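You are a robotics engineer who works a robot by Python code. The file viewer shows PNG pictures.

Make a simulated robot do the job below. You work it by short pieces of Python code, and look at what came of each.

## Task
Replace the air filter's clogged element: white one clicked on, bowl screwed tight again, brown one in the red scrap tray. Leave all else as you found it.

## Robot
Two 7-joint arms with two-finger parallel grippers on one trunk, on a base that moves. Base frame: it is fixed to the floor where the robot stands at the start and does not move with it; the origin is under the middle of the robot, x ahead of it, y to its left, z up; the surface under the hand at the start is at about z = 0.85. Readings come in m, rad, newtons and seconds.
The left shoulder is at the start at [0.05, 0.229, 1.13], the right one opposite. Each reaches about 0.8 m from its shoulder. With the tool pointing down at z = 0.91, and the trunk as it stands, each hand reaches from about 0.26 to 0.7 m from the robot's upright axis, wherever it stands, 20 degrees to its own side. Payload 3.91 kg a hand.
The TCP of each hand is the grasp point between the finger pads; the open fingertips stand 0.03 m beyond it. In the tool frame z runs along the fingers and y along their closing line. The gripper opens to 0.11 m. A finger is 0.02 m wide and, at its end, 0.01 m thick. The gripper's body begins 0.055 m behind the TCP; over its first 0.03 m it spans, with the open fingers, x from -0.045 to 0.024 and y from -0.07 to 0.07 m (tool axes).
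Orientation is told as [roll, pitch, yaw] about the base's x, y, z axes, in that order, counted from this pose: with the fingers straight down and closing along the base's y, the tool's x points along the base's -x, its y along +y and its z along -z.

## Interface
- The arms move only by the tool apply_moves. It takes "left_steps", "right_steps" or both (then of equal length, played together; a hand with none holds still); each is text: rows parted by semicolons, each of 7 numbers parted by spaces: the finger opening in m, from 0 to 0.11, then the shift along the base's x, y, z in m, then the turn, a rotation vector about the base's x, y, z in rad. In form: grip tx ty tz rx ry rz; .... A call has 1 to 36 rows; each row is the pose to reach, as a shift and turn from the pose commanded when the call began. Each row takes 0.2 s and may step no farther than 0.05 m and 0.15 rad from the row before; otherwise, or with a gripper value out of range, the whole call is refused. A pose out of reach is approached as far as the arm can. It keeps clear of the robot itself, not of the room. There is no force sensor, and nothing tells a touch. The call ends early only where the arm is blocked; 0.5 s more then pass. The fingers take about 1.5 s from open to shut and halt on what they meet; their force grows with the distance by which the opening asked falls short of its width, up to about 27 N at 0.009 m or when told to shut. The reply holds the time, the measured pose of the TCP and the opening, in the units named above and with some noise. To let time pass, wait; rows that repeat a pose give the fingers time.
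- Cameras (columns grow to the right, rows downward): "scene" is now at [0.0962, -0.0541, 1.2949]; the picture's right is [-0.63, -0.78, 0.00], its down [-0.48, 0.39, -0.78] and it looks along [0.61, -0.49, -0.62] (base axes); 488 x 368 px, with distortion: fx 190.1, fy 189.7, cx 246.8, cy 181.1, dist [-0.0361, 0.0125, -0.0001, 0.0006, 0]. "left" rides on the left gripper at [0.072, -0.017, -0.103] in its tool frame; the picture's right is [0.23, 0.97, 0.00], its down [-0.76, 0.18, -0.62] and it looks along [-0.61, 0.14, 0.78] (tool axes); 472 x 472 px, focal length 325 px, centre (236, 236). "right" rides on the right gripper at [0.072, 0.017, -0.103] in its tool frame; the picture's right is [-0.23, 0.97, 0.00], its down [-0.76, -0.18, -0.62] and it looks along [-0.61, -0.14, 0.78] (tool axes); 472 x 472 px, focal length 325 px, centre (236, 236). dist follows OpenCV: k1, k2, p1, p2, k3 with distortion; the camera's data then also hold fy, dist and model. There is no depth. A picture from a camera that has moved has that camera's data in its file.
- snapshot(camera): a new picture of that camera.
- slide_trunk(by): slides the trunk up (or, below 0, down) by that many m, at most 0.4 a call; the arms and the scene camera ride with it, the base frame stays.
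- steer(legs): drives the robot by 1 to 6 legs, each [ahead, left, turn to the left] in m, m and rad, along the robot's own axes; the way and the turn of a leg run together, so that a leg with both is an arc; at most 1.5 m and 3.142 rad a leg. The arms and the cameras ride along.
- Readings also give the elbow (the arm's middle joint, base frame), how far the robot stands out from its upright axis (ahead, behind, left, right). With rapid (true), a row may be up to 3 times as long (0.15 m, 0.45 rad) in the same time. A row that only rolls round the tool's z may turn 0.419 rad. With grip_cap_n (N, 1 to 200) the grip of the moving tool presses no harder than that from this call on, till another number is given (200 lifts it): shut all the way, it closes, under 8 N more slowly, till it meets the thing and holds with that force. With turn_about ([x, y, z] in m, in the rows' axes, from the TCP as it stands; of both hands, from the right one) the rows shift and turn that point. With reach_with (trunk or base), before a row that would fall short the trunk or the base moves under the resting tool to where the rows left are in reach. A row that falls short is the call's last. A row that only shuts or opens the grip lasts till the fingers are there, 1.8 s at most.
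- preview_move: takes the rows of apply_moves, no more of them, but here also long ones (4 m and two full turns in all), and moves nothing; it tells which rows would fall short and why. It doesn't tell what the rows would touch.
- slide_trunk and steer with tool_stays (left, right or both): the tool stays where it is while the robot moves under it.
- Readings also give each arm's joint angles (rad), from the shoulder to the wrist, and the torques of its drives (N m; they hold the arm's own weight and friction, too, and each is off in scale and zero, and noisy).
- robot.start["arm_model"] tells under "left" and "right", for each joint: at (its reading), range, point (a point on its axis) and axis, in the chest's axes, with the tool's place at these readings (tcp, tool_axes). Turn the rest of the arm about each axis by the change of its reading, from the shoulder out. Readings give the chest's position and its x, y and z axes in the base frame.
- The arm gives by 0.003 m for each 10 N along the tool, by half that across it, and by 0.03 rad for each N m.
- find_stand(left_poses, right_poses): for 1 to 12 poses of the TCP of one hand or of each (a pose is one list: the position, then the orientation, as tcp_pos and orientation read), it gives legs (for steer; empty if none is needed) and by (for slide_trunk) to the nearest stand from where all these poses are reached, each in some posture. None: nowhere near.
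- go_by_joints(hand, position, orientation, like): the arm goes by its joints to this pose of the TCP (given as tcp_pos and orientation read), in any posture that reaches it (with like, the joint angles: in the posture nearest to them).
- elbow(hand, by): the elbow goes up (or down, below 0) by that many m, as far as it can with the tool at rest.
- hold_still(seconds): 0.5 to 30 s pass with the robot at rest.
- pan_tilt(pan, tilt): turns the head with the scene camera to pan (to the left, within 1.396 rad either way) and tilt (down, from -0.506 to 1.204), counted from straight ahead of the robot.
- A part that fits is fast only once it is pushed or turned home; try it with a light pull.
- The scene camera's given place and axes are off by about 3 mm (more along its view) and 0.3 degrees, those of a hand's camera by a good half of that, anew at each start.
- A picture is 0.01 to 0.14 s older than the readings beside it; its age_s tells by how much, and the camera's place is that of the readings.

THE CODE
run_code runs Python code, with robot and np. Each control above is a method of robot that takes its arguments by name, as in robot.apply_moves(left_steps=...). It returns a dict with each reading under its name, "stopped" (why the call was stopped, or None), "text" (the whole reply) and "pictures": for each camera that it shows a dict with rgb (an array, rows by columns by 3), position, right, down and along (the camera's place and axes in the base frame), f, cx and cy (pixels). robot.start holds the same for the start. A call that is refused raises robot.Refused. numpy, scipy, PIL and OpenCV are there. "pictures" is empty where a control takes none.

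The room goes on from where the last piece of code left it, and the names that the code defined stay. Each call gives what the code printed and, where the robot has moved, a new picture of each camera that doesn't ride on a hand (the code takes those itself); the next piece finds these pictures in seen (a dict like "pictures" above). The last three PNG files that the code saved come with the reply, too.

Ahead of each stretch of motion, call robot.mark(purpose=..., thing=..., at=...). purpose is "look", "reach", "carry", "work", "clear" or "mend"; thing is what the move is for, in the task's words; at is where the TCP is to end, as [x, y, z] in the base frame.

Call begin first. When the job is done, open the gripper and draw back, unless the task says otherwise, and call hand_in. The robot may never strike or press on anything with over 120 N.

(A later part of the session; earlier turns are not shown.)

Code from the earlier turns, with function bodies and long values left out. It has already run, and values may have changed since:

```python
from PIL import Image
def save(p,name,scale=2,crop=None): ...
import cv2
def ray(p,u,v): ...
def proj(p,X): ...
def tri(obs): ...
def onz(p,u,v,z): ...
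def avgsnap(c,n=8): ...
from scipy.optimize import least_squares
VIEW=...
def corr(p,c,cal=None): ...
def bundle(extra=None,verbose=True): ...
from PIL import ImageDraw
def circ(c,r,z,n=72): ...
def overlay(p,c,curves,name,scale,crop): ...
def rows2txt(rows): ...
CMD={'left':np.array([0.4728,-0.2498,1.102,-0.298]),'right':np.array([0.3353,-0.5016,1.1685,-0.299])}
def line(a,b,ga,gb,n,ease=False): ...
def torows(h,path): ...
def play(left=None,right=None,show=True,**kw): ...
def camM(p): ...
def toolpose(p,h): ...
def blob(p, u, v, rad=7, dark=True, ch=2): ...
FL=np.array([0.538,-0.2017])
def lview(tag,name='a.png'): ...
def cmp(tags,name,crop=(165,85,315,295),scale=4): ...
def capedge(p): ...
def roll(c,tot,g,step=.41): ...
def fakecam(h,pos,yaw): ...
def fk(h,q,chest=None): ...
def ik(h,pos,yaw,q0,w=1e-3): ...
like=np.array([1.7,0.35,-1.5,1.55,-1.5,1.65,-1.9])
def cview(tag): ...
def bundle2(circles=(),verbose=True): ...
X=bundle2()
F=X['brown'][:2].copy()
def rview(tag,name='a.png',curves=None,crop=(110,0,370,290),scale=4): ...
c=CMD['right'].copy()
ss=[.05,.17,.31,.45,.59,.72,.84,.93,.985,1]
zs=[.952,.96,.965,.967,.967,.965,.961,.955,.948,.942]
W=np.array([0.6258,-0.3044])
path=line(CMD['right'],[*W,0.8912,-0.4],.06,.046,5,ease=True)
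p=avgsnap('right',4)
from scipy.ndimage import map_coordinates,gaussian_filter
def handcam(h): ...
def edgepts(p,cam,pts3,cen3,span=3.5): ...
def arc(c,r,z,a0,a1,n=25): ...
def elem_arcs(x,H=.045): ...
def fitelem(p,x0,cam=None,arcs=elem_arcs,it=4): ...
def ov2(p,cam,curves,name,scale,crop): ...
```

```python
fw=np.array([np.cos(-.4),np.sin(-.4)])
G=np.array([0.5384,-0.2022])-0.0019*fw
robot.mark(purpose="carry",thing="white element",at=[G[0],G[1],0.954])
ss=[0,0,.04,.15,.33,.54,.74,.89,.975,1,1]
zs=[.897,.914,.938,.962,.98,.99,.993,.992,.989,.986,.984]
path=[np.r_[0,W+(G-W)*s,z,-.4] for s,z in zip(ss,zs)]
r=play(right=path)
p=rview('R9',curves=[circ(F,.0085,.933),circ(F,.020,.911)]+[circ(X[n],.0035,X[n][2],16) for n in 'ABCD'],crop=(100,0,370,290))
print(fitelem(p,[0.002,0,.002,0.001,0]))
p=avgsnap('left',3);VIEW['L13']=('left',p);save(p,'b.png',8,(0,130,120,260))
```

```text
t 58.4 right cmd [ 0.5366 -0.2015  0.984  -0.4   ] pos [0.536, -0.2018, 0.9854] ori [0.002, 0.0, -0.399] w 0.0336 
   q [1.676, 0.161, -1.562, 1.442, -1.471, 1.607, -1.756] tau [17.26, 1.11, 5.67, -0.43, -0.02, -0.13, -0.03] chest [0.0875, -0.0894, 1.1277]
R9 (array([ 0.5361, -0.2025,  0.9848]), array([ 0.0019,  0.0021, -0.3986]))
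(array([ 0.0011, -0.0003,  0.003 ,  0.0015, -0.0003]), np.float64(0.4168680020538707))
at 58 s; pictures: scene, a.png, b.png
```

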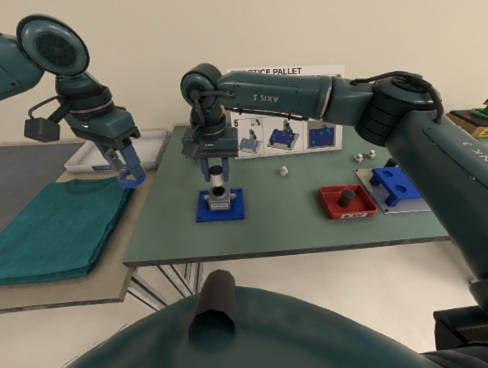

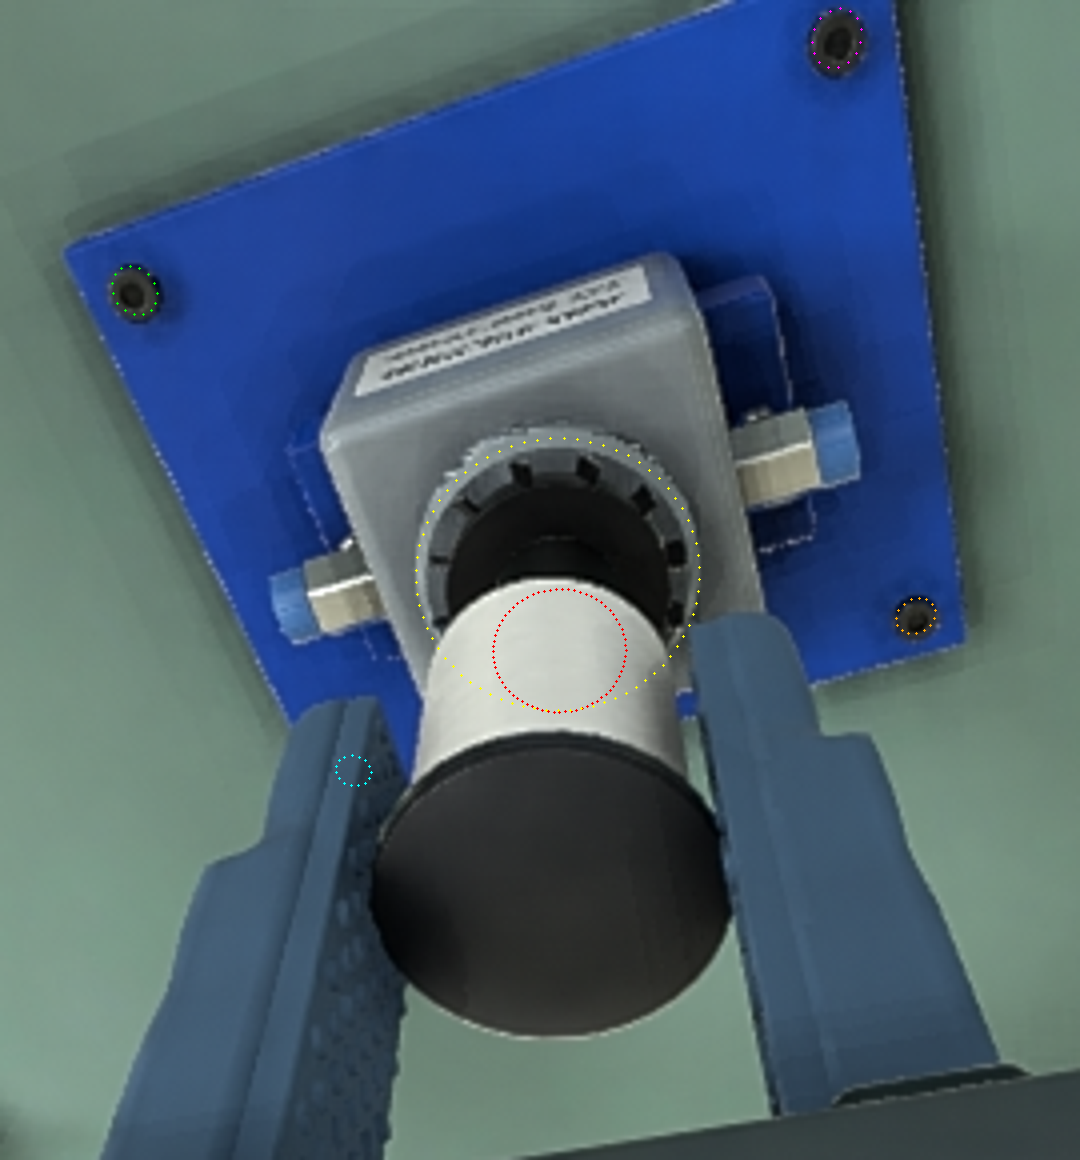

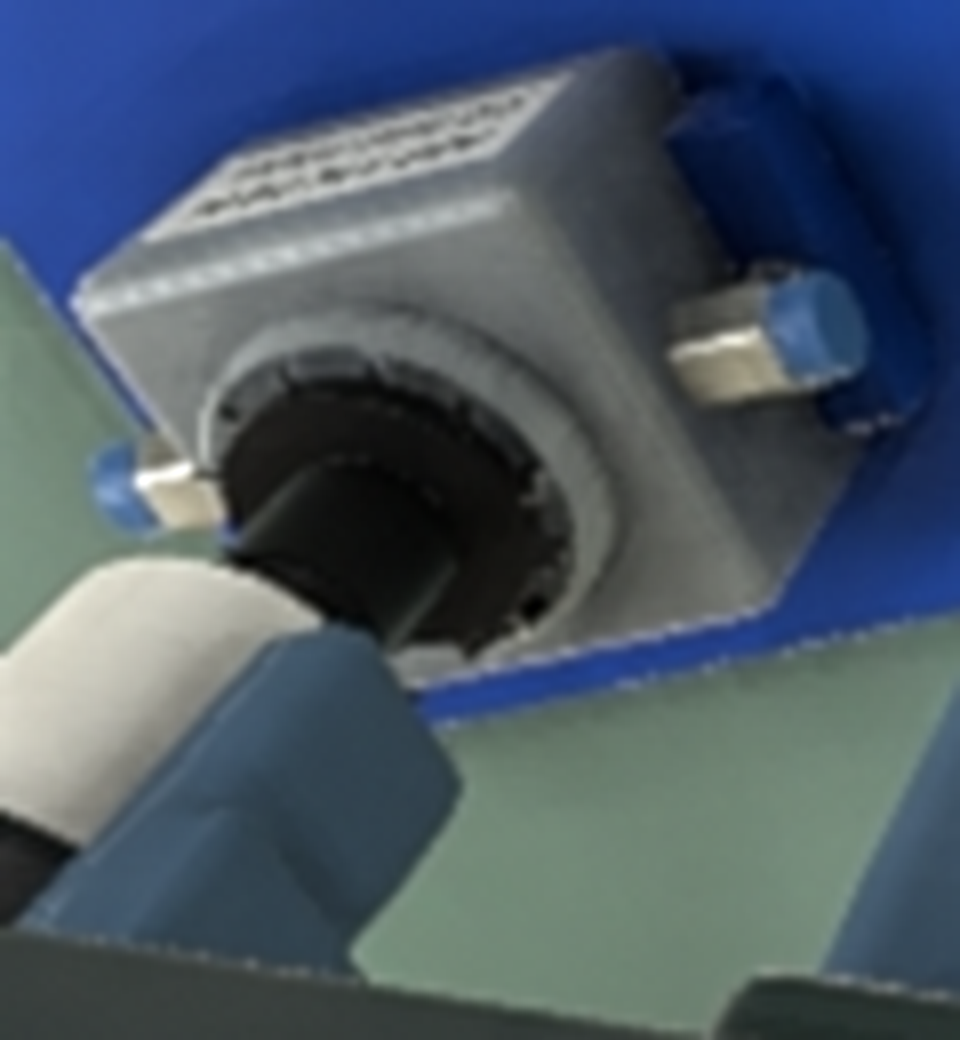

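```python
def hole(p,u,v):
    for i in range(3): u,v=blob(p,u,v,rad=13)
    return u,v
def pnp(tag,h='right',names='ACD'):
    p=VIEW[tag][1];q=corr(p,h);ob={}
    for n in names:
        u,v=proj(q,X[n])[0]
        if 8<u<464 and 7<v<250: ob[n]=hole(p,u,v)
    def res(x):
        qq=corr(q,None,x);return np.r_[np.concatenate([(proj(qq,X[n])[0]-ob[n])/.3 for n in ob]),x[3:]/.001,x[:3]/.002]
    s=least_squares(res,np.zeros(6),x_scale=1e-3);return corr(q,None,s.x),s.fun[:-6]*.3,ob
def inworld(tag,pt,h='right',names='ACD'):
    cam,_,_=pnp(tag,h,names);hc=handcam(h)
    return cam['position']+camM(cam)@camM(hc).T@(np.array(pt)-hc['position'])
def elemworld(tag):
    x,e=fitelem(VIEW[tag][1],[0.001,0,.003,.001,0])
    return x,inworld(tag,x[:3]),inworld(tag,[x[0]+x[3],x[1]+x[4],x[2]-.045]),inworld(tag,[0,0,0])
for t in ['R4','R5','R9']:
    print(t,pnp(t)[1:]);print('   inhand,top,bottom,tcp',*elemworld(t))
```

```text
R4 (array([-0.6921,  1.8104,  0.8108, -2.2004]), {'A': (np.float64(117.05949117353552), np.float64(82.0584473681192)), 'D': (np.float64(341.4710078568387), np.float64(178.31973892197408))})
   inhand,top,bottom,tcp [-0.0003 -0.0004  0.005   0.0011 -0.0002] [ 0.5375 -0.203   0.9528] [ 0.5382 -0.2039  0.9078] [ 0.5379 -0.2028  0.9478]
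R5 (array([-0.1568,  1.1594,  0.1549, -1.4894]), {'A': (np.float64(136.64605796253974), np.float64(66.25231963530261)), 'D': (np.float64(324.0597737474587), np.float64(148.82897200024155))})
   inhand,top,bottom,tcp [-0.0005 -0.0004  0.0051  0.0012 -0.0002] [ 0.5369 -0.2015  1.0017] [ 0.5378 -0.2023  0.9567] [ 0.5375 -0.2014  0.9966]
R9 (array([-1.7544,  1.9141,  2.5351,  0.9935, -1.2449, -3.5895]), {'A': (np.float64(134.07092096348723), np.float64(73.87573695818257)), 'C': (np.float64(309.7086784415808), np.float64(11.006507755523526)), 'D': (np.float64(332.7644369075295), np.float64(162.39281657696677))})
   inhand,top,bottom,tcp [ 0.0011 -0.0003  0.003   0.0015 -0.0003] [ 0.5366 -0.2033  0.9815] [ 0.5377 -0.204   0.9365] [ 0.5357 -0.2025  0.9785]
at 58 s; pictures: none, as the robot has not moved
```

```python
def hole(p,u,v,rad=4.5):
    a=np.asarray(p['rgb'],float)[...,:2].mean(-1)
    for i in range(5):
        s=np.arange(-rad,rad+.01,.25);xx,yy=np.meshgrid(s,s);m=np.hypot(xx,yy)<=rad
        w=map_coordinates(a,[v+yy-.5,u+xx-.5],order=1,mode='nearest')[m]
        t=(np.percentile(w,3)+np.percentile(w,65))/2;k=np.clip(t-w,0,None)
        u,v=u+(k*xx[m]).sum()/k.sum(),v+(k*yy[m]).sum()/k.sum()
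    return round(u,2),round(v,2)
for t in ['R4','R5','R9']:
    print(t,pnp(t)[1:]);print('   inhand,top,bottom,tcp',*elemworld(t))
```

```text
R4 (array([ 0.0053,  0.0814,  0.003 , -0.1267]), {'A': (np.float64(113.97), np.float64(82.83)), 'D': (np.float64(339.89), np.float64(173.84))})
   inhand,top,bottom,tcp [-0.0003 -0.0004  0.005   0.0011 -0.0002] [ 0.5386 -0.2022  0.9542] [ 0.5395 -0.2031  0.9092] [ 0.5391 -0.202   0.9492]
R5 (array([ 0.6644, -1.7563, -0.7766,  2.0472]), {'A': (np.float64(140.26), np.float64(64.28)), 'D': (np.float64(320.11), np.float64(135.7))})
   inhand,top,bottom,tcp [-0.0005 -0.0004  0.0051  0.0012 -0.0002] [ 0.5373 -0.2013  1.0185] [ 0.5383 -0.202   0.9735] [ 0.5379 -0.2011  1.0133]
R9 (array([ 1.3869, -1.2682, -1.2583, -0.943 ,  0.0113,  2.705 ]), {'A': (np.float64(132.57), np.float64(74.23)), 'C': (np.float64(308.89), np.float64(11.02)), 'D': (np.float64(327.82), np.float64(150.33))})
   inhand,top,bottom,tcp [ 0.0011 -0.0003  0.003   0.0015 -0.0003] [ 0.5367 -0.2028  0.99  ] [ 0.538  -0.2035  0.945 ] [ 0.5358 -0.2021  0.987 ]
at 58 s; pictures: none, as the robot has not moved
```

```python
def hole(p,u,v,rad=4.0):
    a=np.asarray(p['rgb'],float).max(-1)
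    for i in range(6):
        s=np.arange(-rad,rad+.01,.25);xx,yy=np.meshgrid(s,s);m=np.hypot(xx,yy)<=rad
        w=map_coordinates(a,[v+yy-.5,u+xx-.5],order=1,mode='nearest')[m]
        k=np.clip(np.percentile(w,45)-w,0,None)
        u,v=u+(k*xx[m]).sum()/k.sum(),v+(k*yy[m]).sum()/k.sum()
    return round(float(u),2),round(float(v),2)
def pnp(tag,h='right',names='ACD'):
    p=VIEW[tag][1];q=corr(p,h);ob={}
    for n in names:
        u,v=proj(q,X[n])[0]
        if 8<u<464 and 4<v<250: ob[n]=hole(p,u,v)
    def res(x):
        qq=corr(q,None,x);return np.r_[np.concatenate([(proj(qq,X[n])[0]-ob[n])/.3 for n in ob]),x[3:]/.001,x[:3]/.002]
    s=least_squares(res,np.zeros(6),x_scale=1e-3);return corr(q,None,s.x),s.fun[:-6]*.3,ob
for t in ['R4','R5','R9']:
    print(t,pnp(t)[1:]);print('   inhand,top,bottom,tcp',*elemworld(t))
```

```text
R4 (array([-0.0138, -0.1091, -0.2953,  0.1573,  0.4212, -0.1133]), {'A': (114.02, 82.76), 'C': (320.46, 8.34), 'D': (339.85, 173.78)})
   inhand,top,bottom,tcp [-0.0003 -0.0004  0.005   0.0011 -0.0002] [ 0.5387 -0.2025  0.9539] [ 0.5395 -0.2033  0.9089] [ 0.5391 -0.2023  0.9489]
R5 (array([-0.2358, -0.247 ,  0.33  ,  0.4224, -0.1647, -0.2723]), {'A': (140.13, 64.36), 'C': (299.9, 5.47), 'D': (320.71, 141.12)})
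   inhand,top,bottom,tcp [-0.0005 -0.0004  0.0051  0.0012 -0.0002] [ 0.5371 -0.2012  1.0138] [ 0.538  -0.2019  0.9688] [ 0.5376 -0.201   1.0086]
R9 (array([-0.0584,  0.1211,  0.4421,  0.011 , -0.4961, -0.1852]), {'A': (132.29, 74.41), 'C': (308.62, 11.08), 'D': (329.54, 156.22)})
   inhand,top,bottom,tcp [ 0.0011 -0.0003  0.003   0.0015 -0.0003] [ 0.5369 -0.2026  0.9855] [ 0.5381 -0.2033  0.9405] [ 0.536  -0.2019  0.9824]
at 58 s; pictures: none, as the robot has not moved
```

```python
lc=corr(VIEW['L13'][1],'left')
ov2(VIEW['L13'][1],lc,[circ(F,.015,z,48) for z in (.942,.955,.968)],'a.png',9,(0,150,100,250))
ov2(VIEW['L10'][1],corr(VIEW['L10'][1],'left'),[circ(F,.015,z,48) for z in (.911,.925,.94)]+[circ(F,.017,.956,48)],'b.png',9,(0,150,100,250))
```

```text
at 58 s; pictures: a.png, b.png
```

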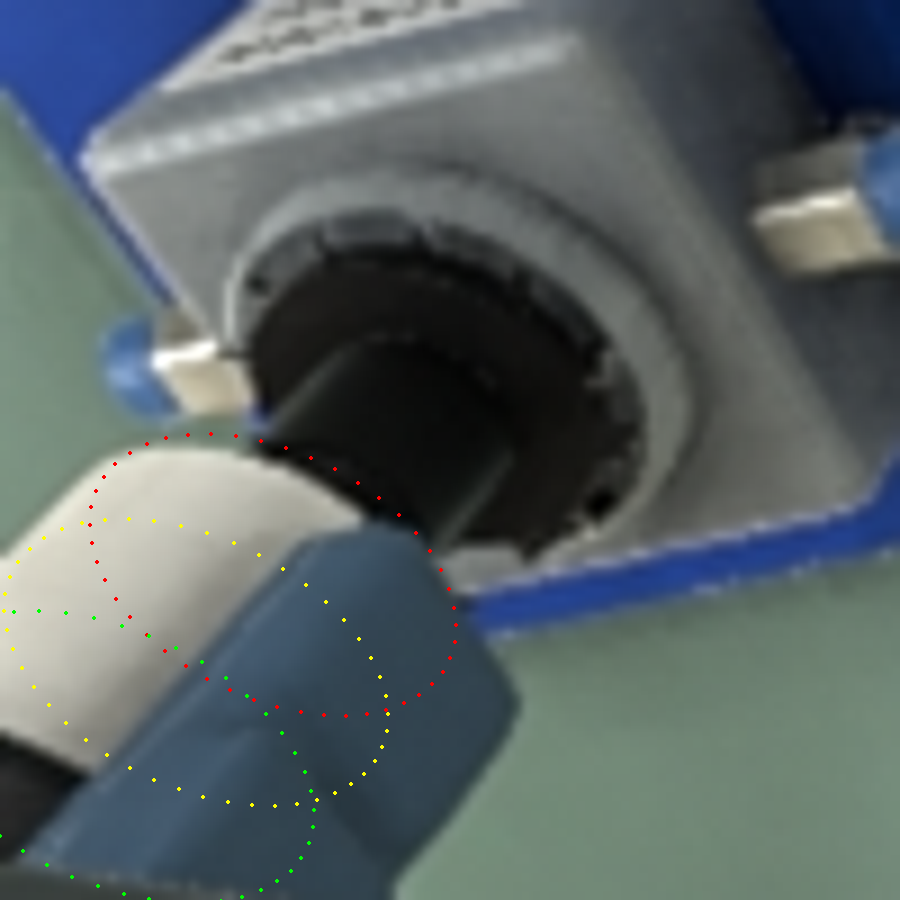

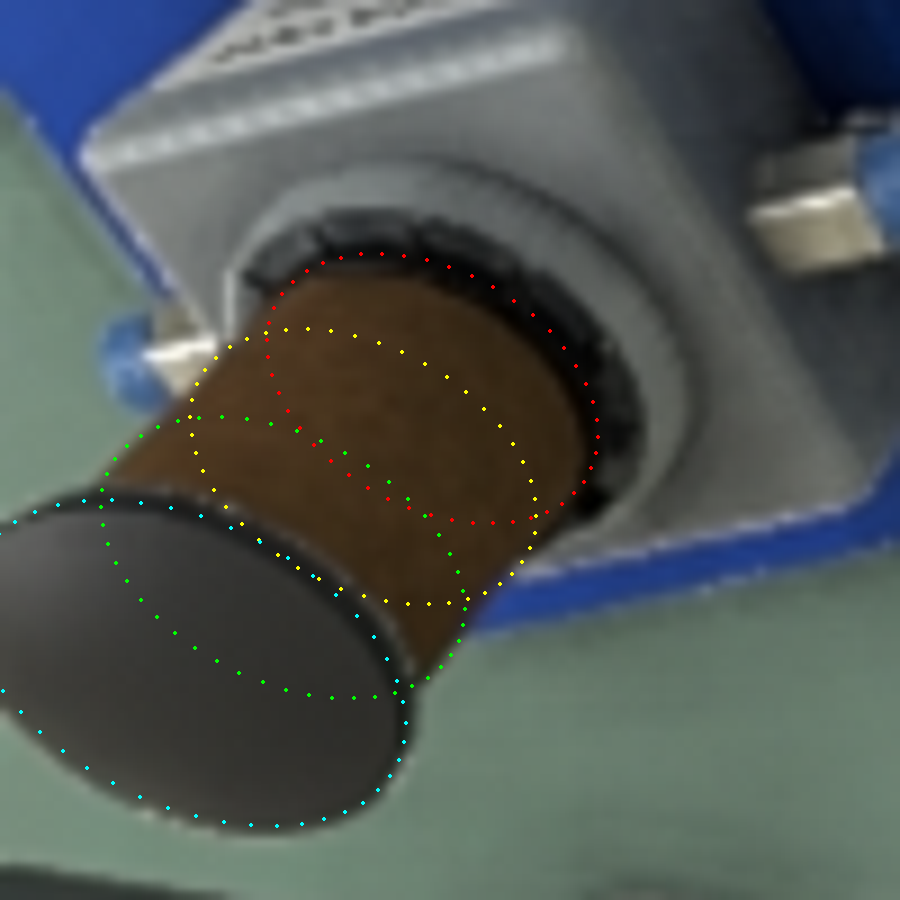

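```python
G=G+np.array([0.0011,0.0002])
robot.mark(purpose="work",thing="white element",at=[G[0],G[1],0.954])
r=play(right=[np.r_[0,G,z,-.4] for z in (.982,.979,.976,.973,.970)])
p=avgsnap('right',3);VIEW['R10']=('right',p);print(toolpose(p,'right')[:2],*elemworld('R10'))
if r['right_tcp_pos'][2]<0.9728 and r['right_joint torques'][0]>14.5:
    r=play(right=[np.r_[0,G,z,-.4] for z in (.966,.962,.958,.955,.952,.949,.947)])
    p=avgsnap('right',3);VIEW['R11']=('right',p);print(toolpose(p,'right')[:2],*elemworld('R11'))
    cmp(['R4','R11'],'a.png',crop=(175,100,305,275),scale=5)
else: cmp(['R4','R10'],'a.png',crop=(175,100,305,275),scale=5)
p=avgsnap('left',3);VIEW['L14']=('left',p);cmp(['L11','L14'],'b.png',crop=(0,150,100,250),scale=7)
```

```text
t 59.7 right cmd [ 0.5377 -0.2013  0.97   -0.4   ] pos [0.5375, -0.2023, 0.9704] ori [0.002, 0.002, -0.399] w 0.0336 
   q [1.653, 0.157, -1.576, 1.438, -1.489, 1.587, -1.759] tau [17.38, 0.75, 5.65, -0.68, -0.16, -0.06, -0.03] chest [0.0874, -0.0893, 1.1277]
(array([ 0.5371, -0.2018,  0.9709]), array([ 0.0014,  0.0042, -0.3989])) [ 0.0012 -0.0003  0.0029  0.0014 -0.0004] [ 0.538  -0.2019  0.9714] [ 0.539  -0.2027  0.9264] [ 0.537  -0.2012  0.9685]
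t 61.3 right cmd [ 0.5377 -0.2013  0.947  -0.4   ] pos [0.5363, -0.2005, 0.954] ori [0.002, -0.002, -0.399] w 0.0336 
   q [1.627, 0.157, -1.595, 1.44, -1.513, 1.562, -1.758] tau [10.34, 0.33, 2.03, -0.86, -0.92, -0.81, 0.09] chest [0.0864, -0.0883, 1.1279]
(array([ 0.5368, -0.2009,  0.9548]), array([ 0.0024,  0.0012, -0.3998])) [ 0.0012 -0.0003  0.0029  0.0013 -0.0004] [ 0.5375 -0.2017  0.9557] [ 0.5385 -0.2025  0.9107] [ 0.5365 -0.201   0.9528]
at 61 s; pictures: scene, a.png, b.png
```

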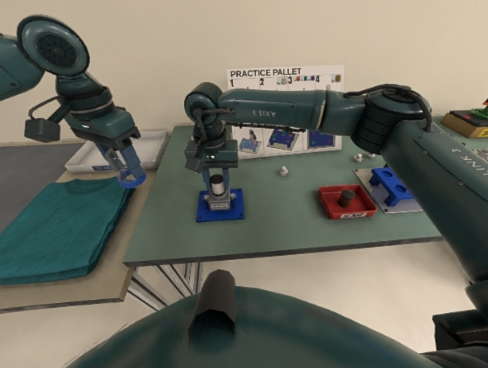

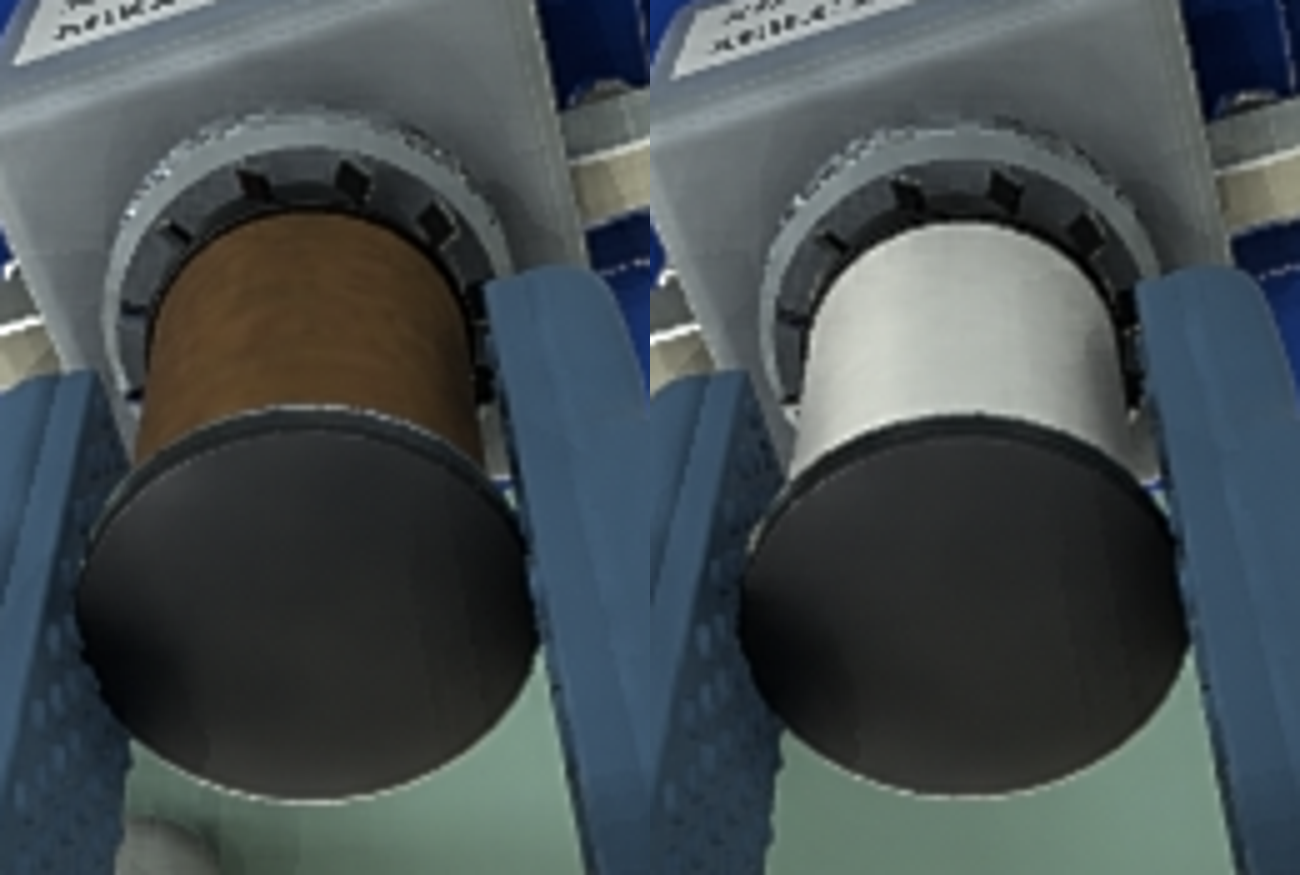

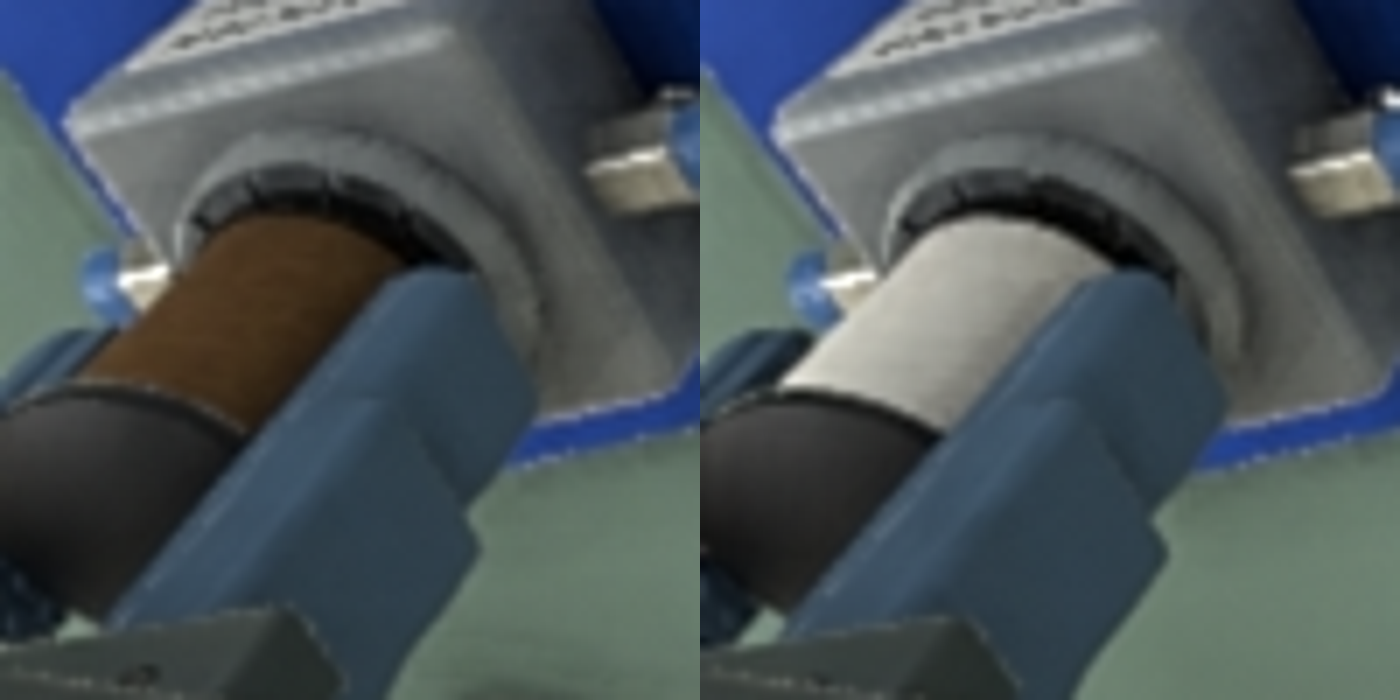

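```python
robot.mark(purpose="work",thing="white element",at=[G[0],G[1],0.956])
r=play(right=[np.r_[0,G,z,-.4] for z in (.951,.954,.9562)])
p=avgsnap('right',3);VIEW['R12']=('right',p);print(toolpose(p,'right')[:2],*elemworld('R12'))
p=avgsnap('left',4);VIEW['L15']=('left',p)
cmp(['R11','R12'],'a.png',crop=(175,100,305,275),scale=5)
def shift(t0,t1,box):
    a=VIEW[t0][1]['rgb'].astype(np.float32).mean(-1);b=VIEW[t1][1]['rgb'].astype(np.float32).mean(-1)
    u0,v0,u1,v1=box;M=np.float32([[1,0,u0],[0,1,v0]])
    cc,M=cv2.findTransformECC(a[v0:v1,u0:u1].copy(),b,M,cv2.MOTION_TRANSLATION,(3,100,1e-6),None,1)
    return M[:,2]-[u0,v0]
print('left cam: body',shift('L14','L15',(25,135,105,170)),'element bottom',shift('L14','L15',(28,177,52,190)),'cap',shift('L14','L15',(6,202,28,214)))
print('right cam: body',shift('R11','R12',(170,60,290,125)))
print('px per mm up, left cam',proj(lc,[*F,.913])-proj(lc,[*F,.912]))
cmp(['L14','L15'],'b.png',crop=(0,150,100,250),scale=7)
```

```text
t 62.1 right cmd [ 0.5377 -0.2013  0.9562 -0.4   ] pos [0.5364, -0.2005, 0.954] ori [0.002, -0.002, -0.397] w 0.0336 
   q [1.628, 0.159, -1.593, 1.445, -1.511, 1.562, -1.754] tau [20.49, 2.15, 6.58, -0.91, -0.65, -0.17, 0.1] chest [0.0879, -0.0891, 1.1283]
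(array([ 0.5368, -0.2009,  0.9547]), array([ 0.0016,  0.0021, -0.3994])) [ 0.0012 -0.0003  0.0029  0.0013 -0.0004] [ 0.5378 -0.2015  0.9558] [ 0.5388 -0.2023  0.9108] [ 0.5368 -0.2007  0.9529]
left cam: body [-1.2222 -0.5261] element bottom [-1.4579 -0.5235] cap [-1.439  -0.4276]
right cam: body [0.1125 0.0193]
px per mm up, left cam [[-0.5283  0.6054]]
at 62 s; pictures: scene, a.png, b.png
```

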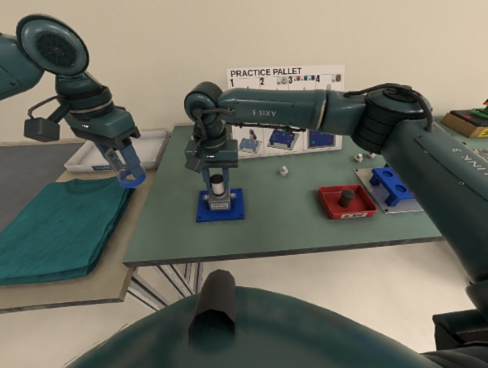

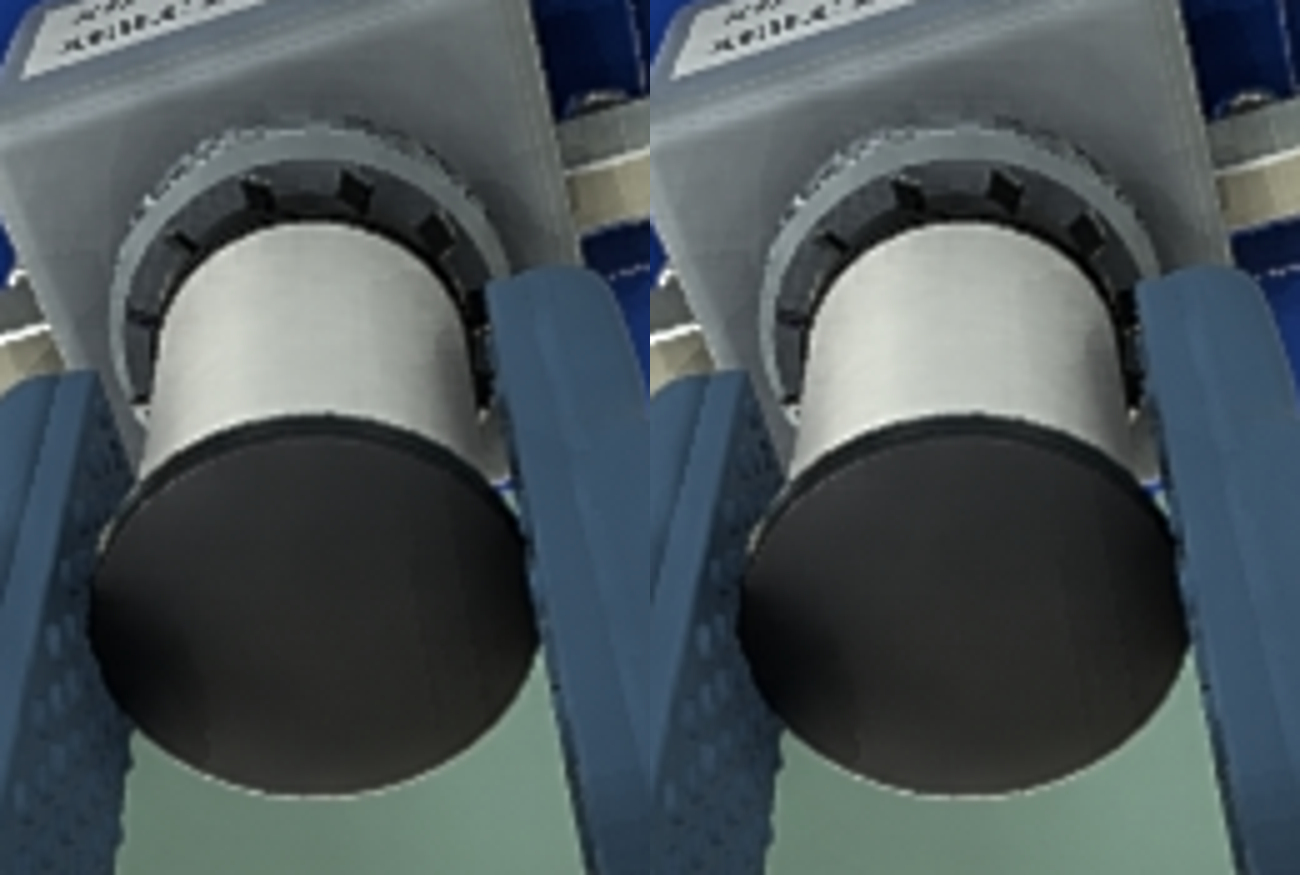

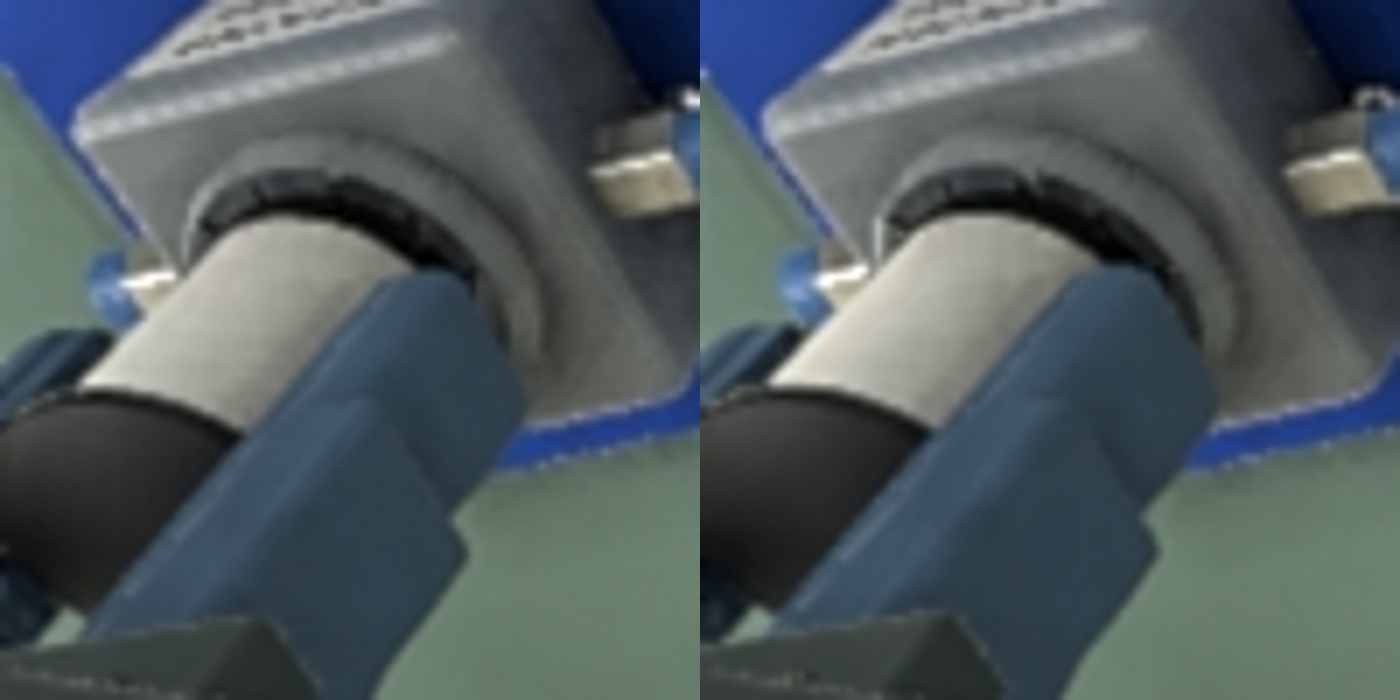

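```python
for pos in [(0.47,-0.40,1.06),(0.45,-0.39,1.08),(0.43,-0.38,1.10)]:
  for yaw in [-0.1,0.2,0.45]:
    print(pos,yaw,proj(fakecam('right',pos,yaw),[[*F,.903],[*F,.957]]).round(0).tolist(),ik('right',np.array(pos),yaw,like)[0])
```

```text
(0.47, -0.4, 1.06) -0.1 [[508.0, 101.0], [564.0, 126.0]] [ 1.7493  0.7374 -1.4298  1.7313 -1.3944  1.8051 -2.3152]
(0.47, -0.4, 1.06) 0.2 [[461.0, 173.0], [500.0, 207.0]] [ 1.7379  0.7361 -1.4147  1.7313 -1.4012  1.8137 -2.6136]
(0.47, -0.4, 1.06) 0.45 [[418.0, 217.0], [446.0, 254.0]] [ 1.7291  0.735  -1.4029  1.7314 -1.4065  1.8205 -2.8624]
(0.45, -0.39, 1.08) -0.1 [[476.0, 120.0], [519.0, 146.0]] [ 1.7813  0.7524 -1.3946  1.7954 -1.3422  1.8444 -2.251 ]
(0.45, -0.39, 1.08) 0.2 [[431.0, 182.0], [461.0, 214.0]] [ 1.7656  0.7502 -1.3743  1.7954 -1.3507  1.8561 -2.5482]
(0.45, -0.39, 1.08) 0.45 [[391.0, 219.0], [412.0, 253.0]] [ 1.7533  0.7483 -1.3582  1.7954 -1.3573  1.8654 -2.796 ]
(0.43, -0.38, 1.1) -0.1 [[450.0, 137.0], [484.0, 162.0]] [ 1.8159  0.7615 -1.3581  1.8501 -1.2829  1.8815 -2.1862]
(0.43, -0.38, 1.1) 0.2 [[406.0, 190.0], [430.0, 220.0]] [ 1.7951  0.758  -1.3316  1.8501 -1.2929  1.8969 -2.4814]
(0.43, -0.38, 1.1) 0.45 [[367.0, 222.0], [384.0, 253.0]] [ 1.7784  0.7549 -1.3104  1.8501 -1.301   1.9092 -2.7277]
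at 62 s; pictures: none, as the robot has not moved
```

```python
PK=np.array([0.40,-0.36])
robot.mark(purpose="clear",thing="white element",at=[PK[0],PK[1],1.10])
path=[np.r_[0,G,.954,-.4],np.r_[.055,G,.954,-.4]]
ss=[0,0,0,.05,.2,.4,.6,.78,.92,1];zs=[.963,.981,1.003,1.026,1.048,1.066,1.08,1.09,1.097,1.10]
path+=[np.r_[.055+.055*s,G+(PK-G)*s,z,-.4+.1*s] for s,z in zip(ss,zs)]
r=play(right=path)
p=avgsnap('left',4);VIEW['L16']=('left',p);cmp(['L10','L16'],'b.png',crop=(0,150,100,250),scale=7)
print('body',shift('L10','L16',(25,135,105,170)),'cap',shift('L10','L16',(10,218,50,245)))
p=avgsnap('right',4);VIEW['R13']=('right',p);save(p,'c.png',6,(332,20,472,170))
```

```text
t 65.2 right cmd [ 0.4  -0.36  1.1  -0.3 ] pos [0.3994, -0.359, 1.1007] ori [0.0, -0.003, -0.299] w 0.1097 
   q [1.932, 0.794, -1.459, 1.983, -1.185, 1.798, -1.894] tau [12.52, -2.1, 4.81, -1.68, 0.04, 0.06, 0.09] chest [0.0874, -0.089, 1.1311]
body [0.312  0.2178] cap [-0.5702  0.9854]
at 65 s; pictures: scene, b.png, c.png
```

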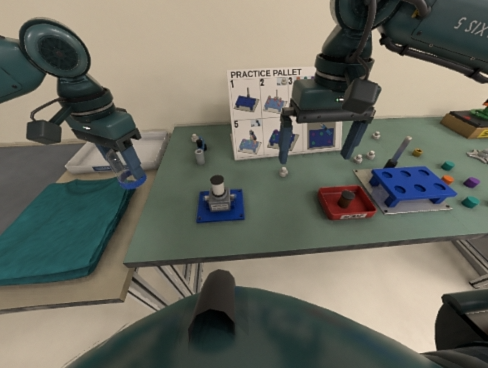

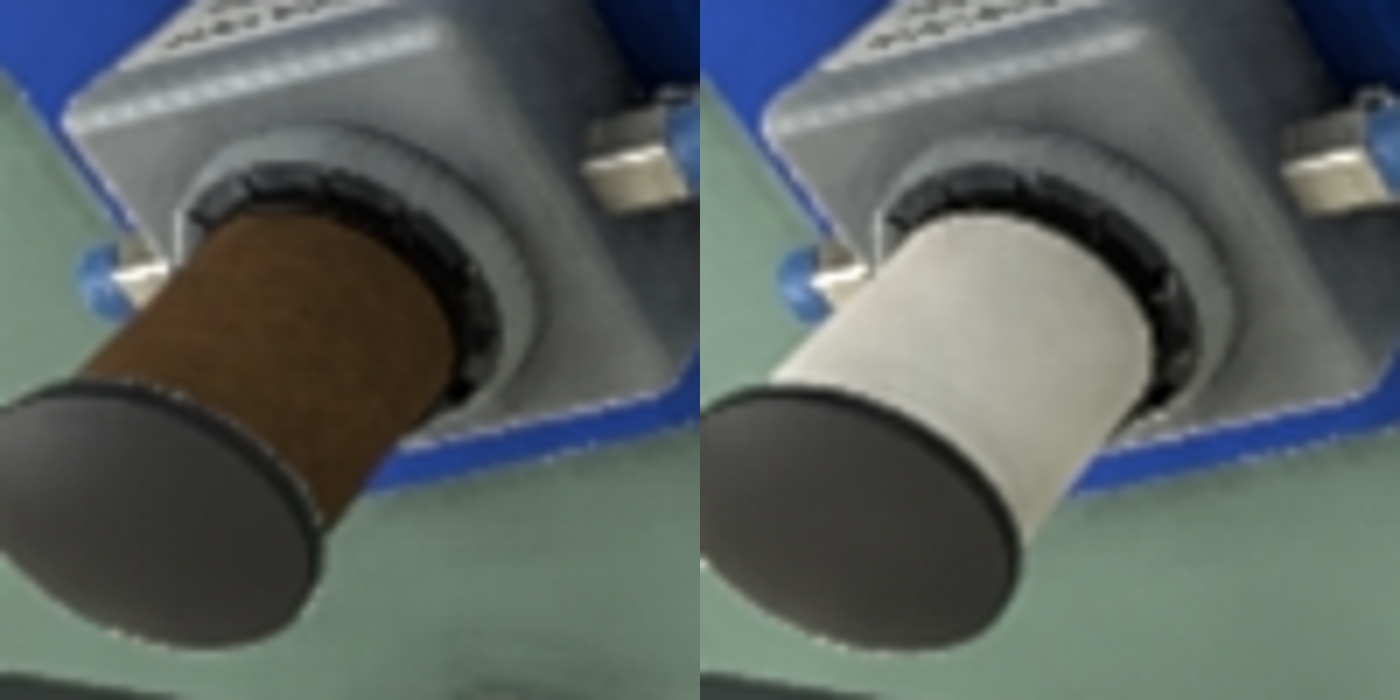

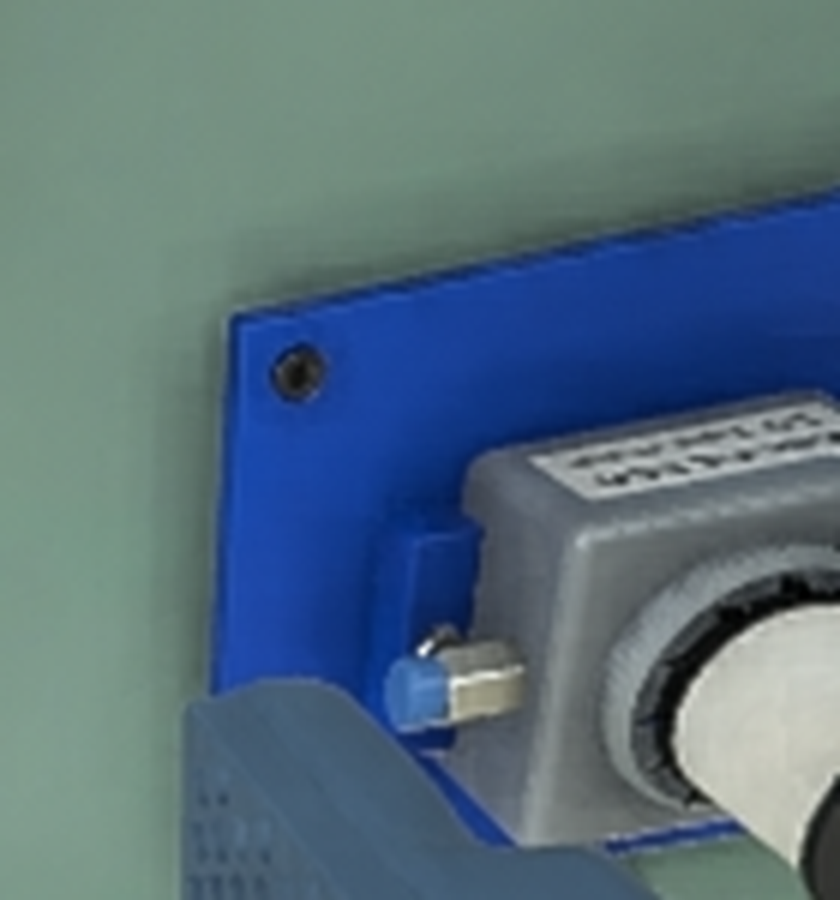

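```python
def fitcam(tag,ref='L10'):
    # refine this view against the reference with patches of the fixed filter body
    pts={'C':X['C'],}
    boxes=[(90,97,112,117),(30,138,75,160),(84,163,110,184),(8,160,30,178),(55,208,100,225),(108,95,140,170)]
    return np.array([shift(ref,tag,b) for b in boxes])
VIEW['L17']=('left',avgsnap('left',10))
for t in ['L11','L12','L16','L17']: print(t,fitcam(t).round(2).tolist())
lc=corr(VIEW['L10'][1],'left')
def caparc(x): return arc(x,.017,x[2],-110,-5,40)
a0=caparc([*F,.9565]);uv=proj(lc,a0);print(uv[[0,-1]])
up=proj(lc,caparc([*F,.9575]))-uv
EE={t:edgepts(VIEW[t][1],lc,a0,[[*F,.9565]],span=3) for t in ['L10','L16','L17']}
for t in ['L16','L17']:
    N=np.array([e[1] for e in EE['L10']]);d=np.array([(b[0]-a[0])@a[1] for a,b in zip(EE['L10'],EE[t])])
    s=least_squares(lambda x:N@x-d,[0,0],loss='soft_l1',f_scale=.2);print(t,'cap shift',s.x,'rms',np.sqrt(np.mean(s.fun**2)),'px per mm',up.mean(0))
ov2(VIEW['L17'][1],lc,[a0],'a.png',14,(0,190,70,250))
ov2(VIEW['L10'][1],lc,[a0],'b.png',14,(0,190,70,250))
```

```text
L11 [[0.1, 0.24], [1.06, 0.11], [0.39, 0.23], [0.28, 0.38], [17.62, -3.48], [0.04, 0.1]]
L12 [[-0.11, 0.23], [0.75, 0.26], [-0.05, 0.5], [0.16, 0.55], [1.85, -0.34], [-0.11, 0.15]]
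L16 [[-0.35, 0.22], [0.67, 0.16], [-0.3, 0.45], [-0.34, 0.45], [6.7, -1.41], [-0.26, 0.71]]
L17 [[-0.36, 0.24], [0.67, 0.16], [-0.3, 0.45], [-0.35, 0.46], [6.71, -1.41], [-0.26, 0.71]]
[[  1.1854 228.7232]
 [ 38.7719 240.3022]]
L16 cap shift [-0.1298  0.4135] rms 0.25369132151960216 px per mm [-0.6717  0.8033]
L17 cap shift [-0.127  0.415] rms 0.2532494446292597 px per mm [-0.6717  0.8033]
at 65 s; pictures: a.png, b.png
```

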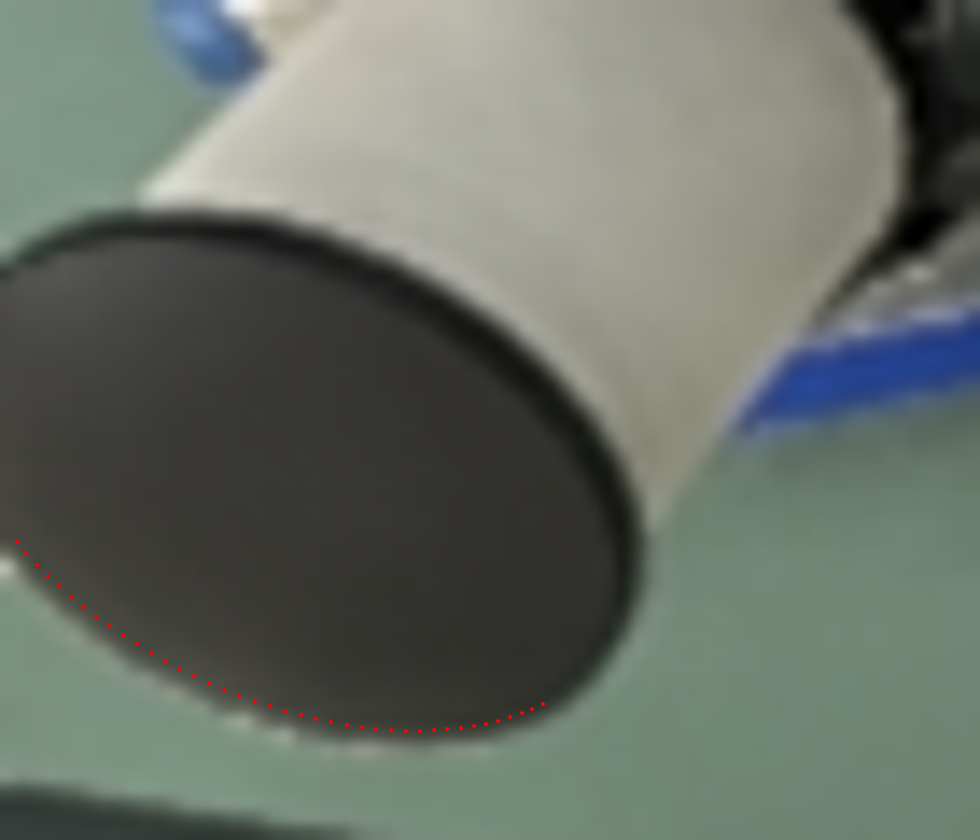

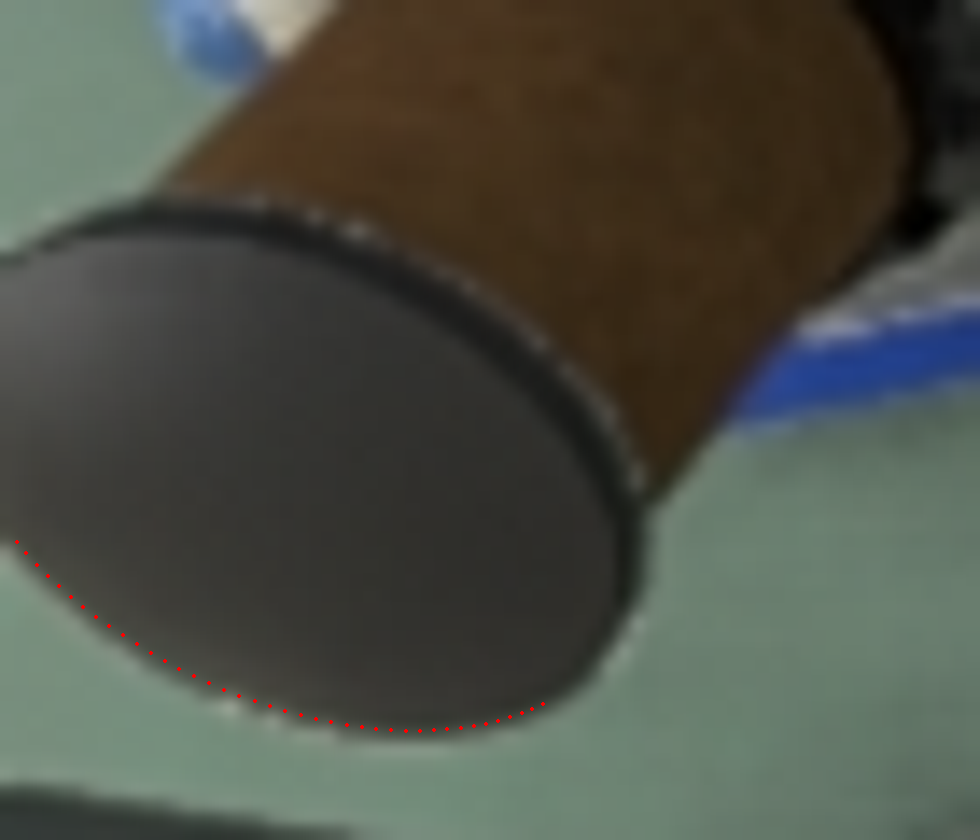

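```python
robot.mark(purpose="carry",thing="bowl of the air filter",at=[FL[0],FL[1],0.956])
c=CMD['left'].copy();path=[]
for k in range(1,16):
    s=0.5-0.5*np.cos(np.pi*min(k/13,1));sz=np.clip((k-8)/7,0,1)
    path.append(np.r_[0,c[:2]+(FL-c[:2])*s,1.05-0.034*sz**1.2,c[3]+(1.28-c[3])*k/15])
r=play(left=path)
p=avgsnap('left',4);VIEW['L18']=('left',p);tp=toolpose(p,'left');print(tp[:2])
overlay(p,'left',[circ(F,.017,.9565),circ(F,.020,.911),circ(tp[0],.0265,tp[0][2]-.049)]+[circ(X[n],.0035,X[n][2],16) for n in 'ABCD'],'a.png',3.6,(90,0,390,300))
cmp(['L90','L18'],'b.png')
```

```text
t 68.6 left cmd [ 0.538  -0.2017  1.016   1.28  ] pos [0.5377, -0.2001, 1.0143] ori [0.004, -0.001, 1.284] w 0.0475 
   q [1.754, 0.304, -1.576, 1.539, 1.747, -1.627, 2.82] tau [15.55, 0.36, 5.83, -1.02, -0.08, -0.06, 0.14] chest [0.0871, -0.0892, 1.1302]
(array([ 0.5372, -0.2015,  1.0148]), array([0.002 , 0.0008, 1.2833]))
at 69 s; pictures: scene, a.png, b.png
```

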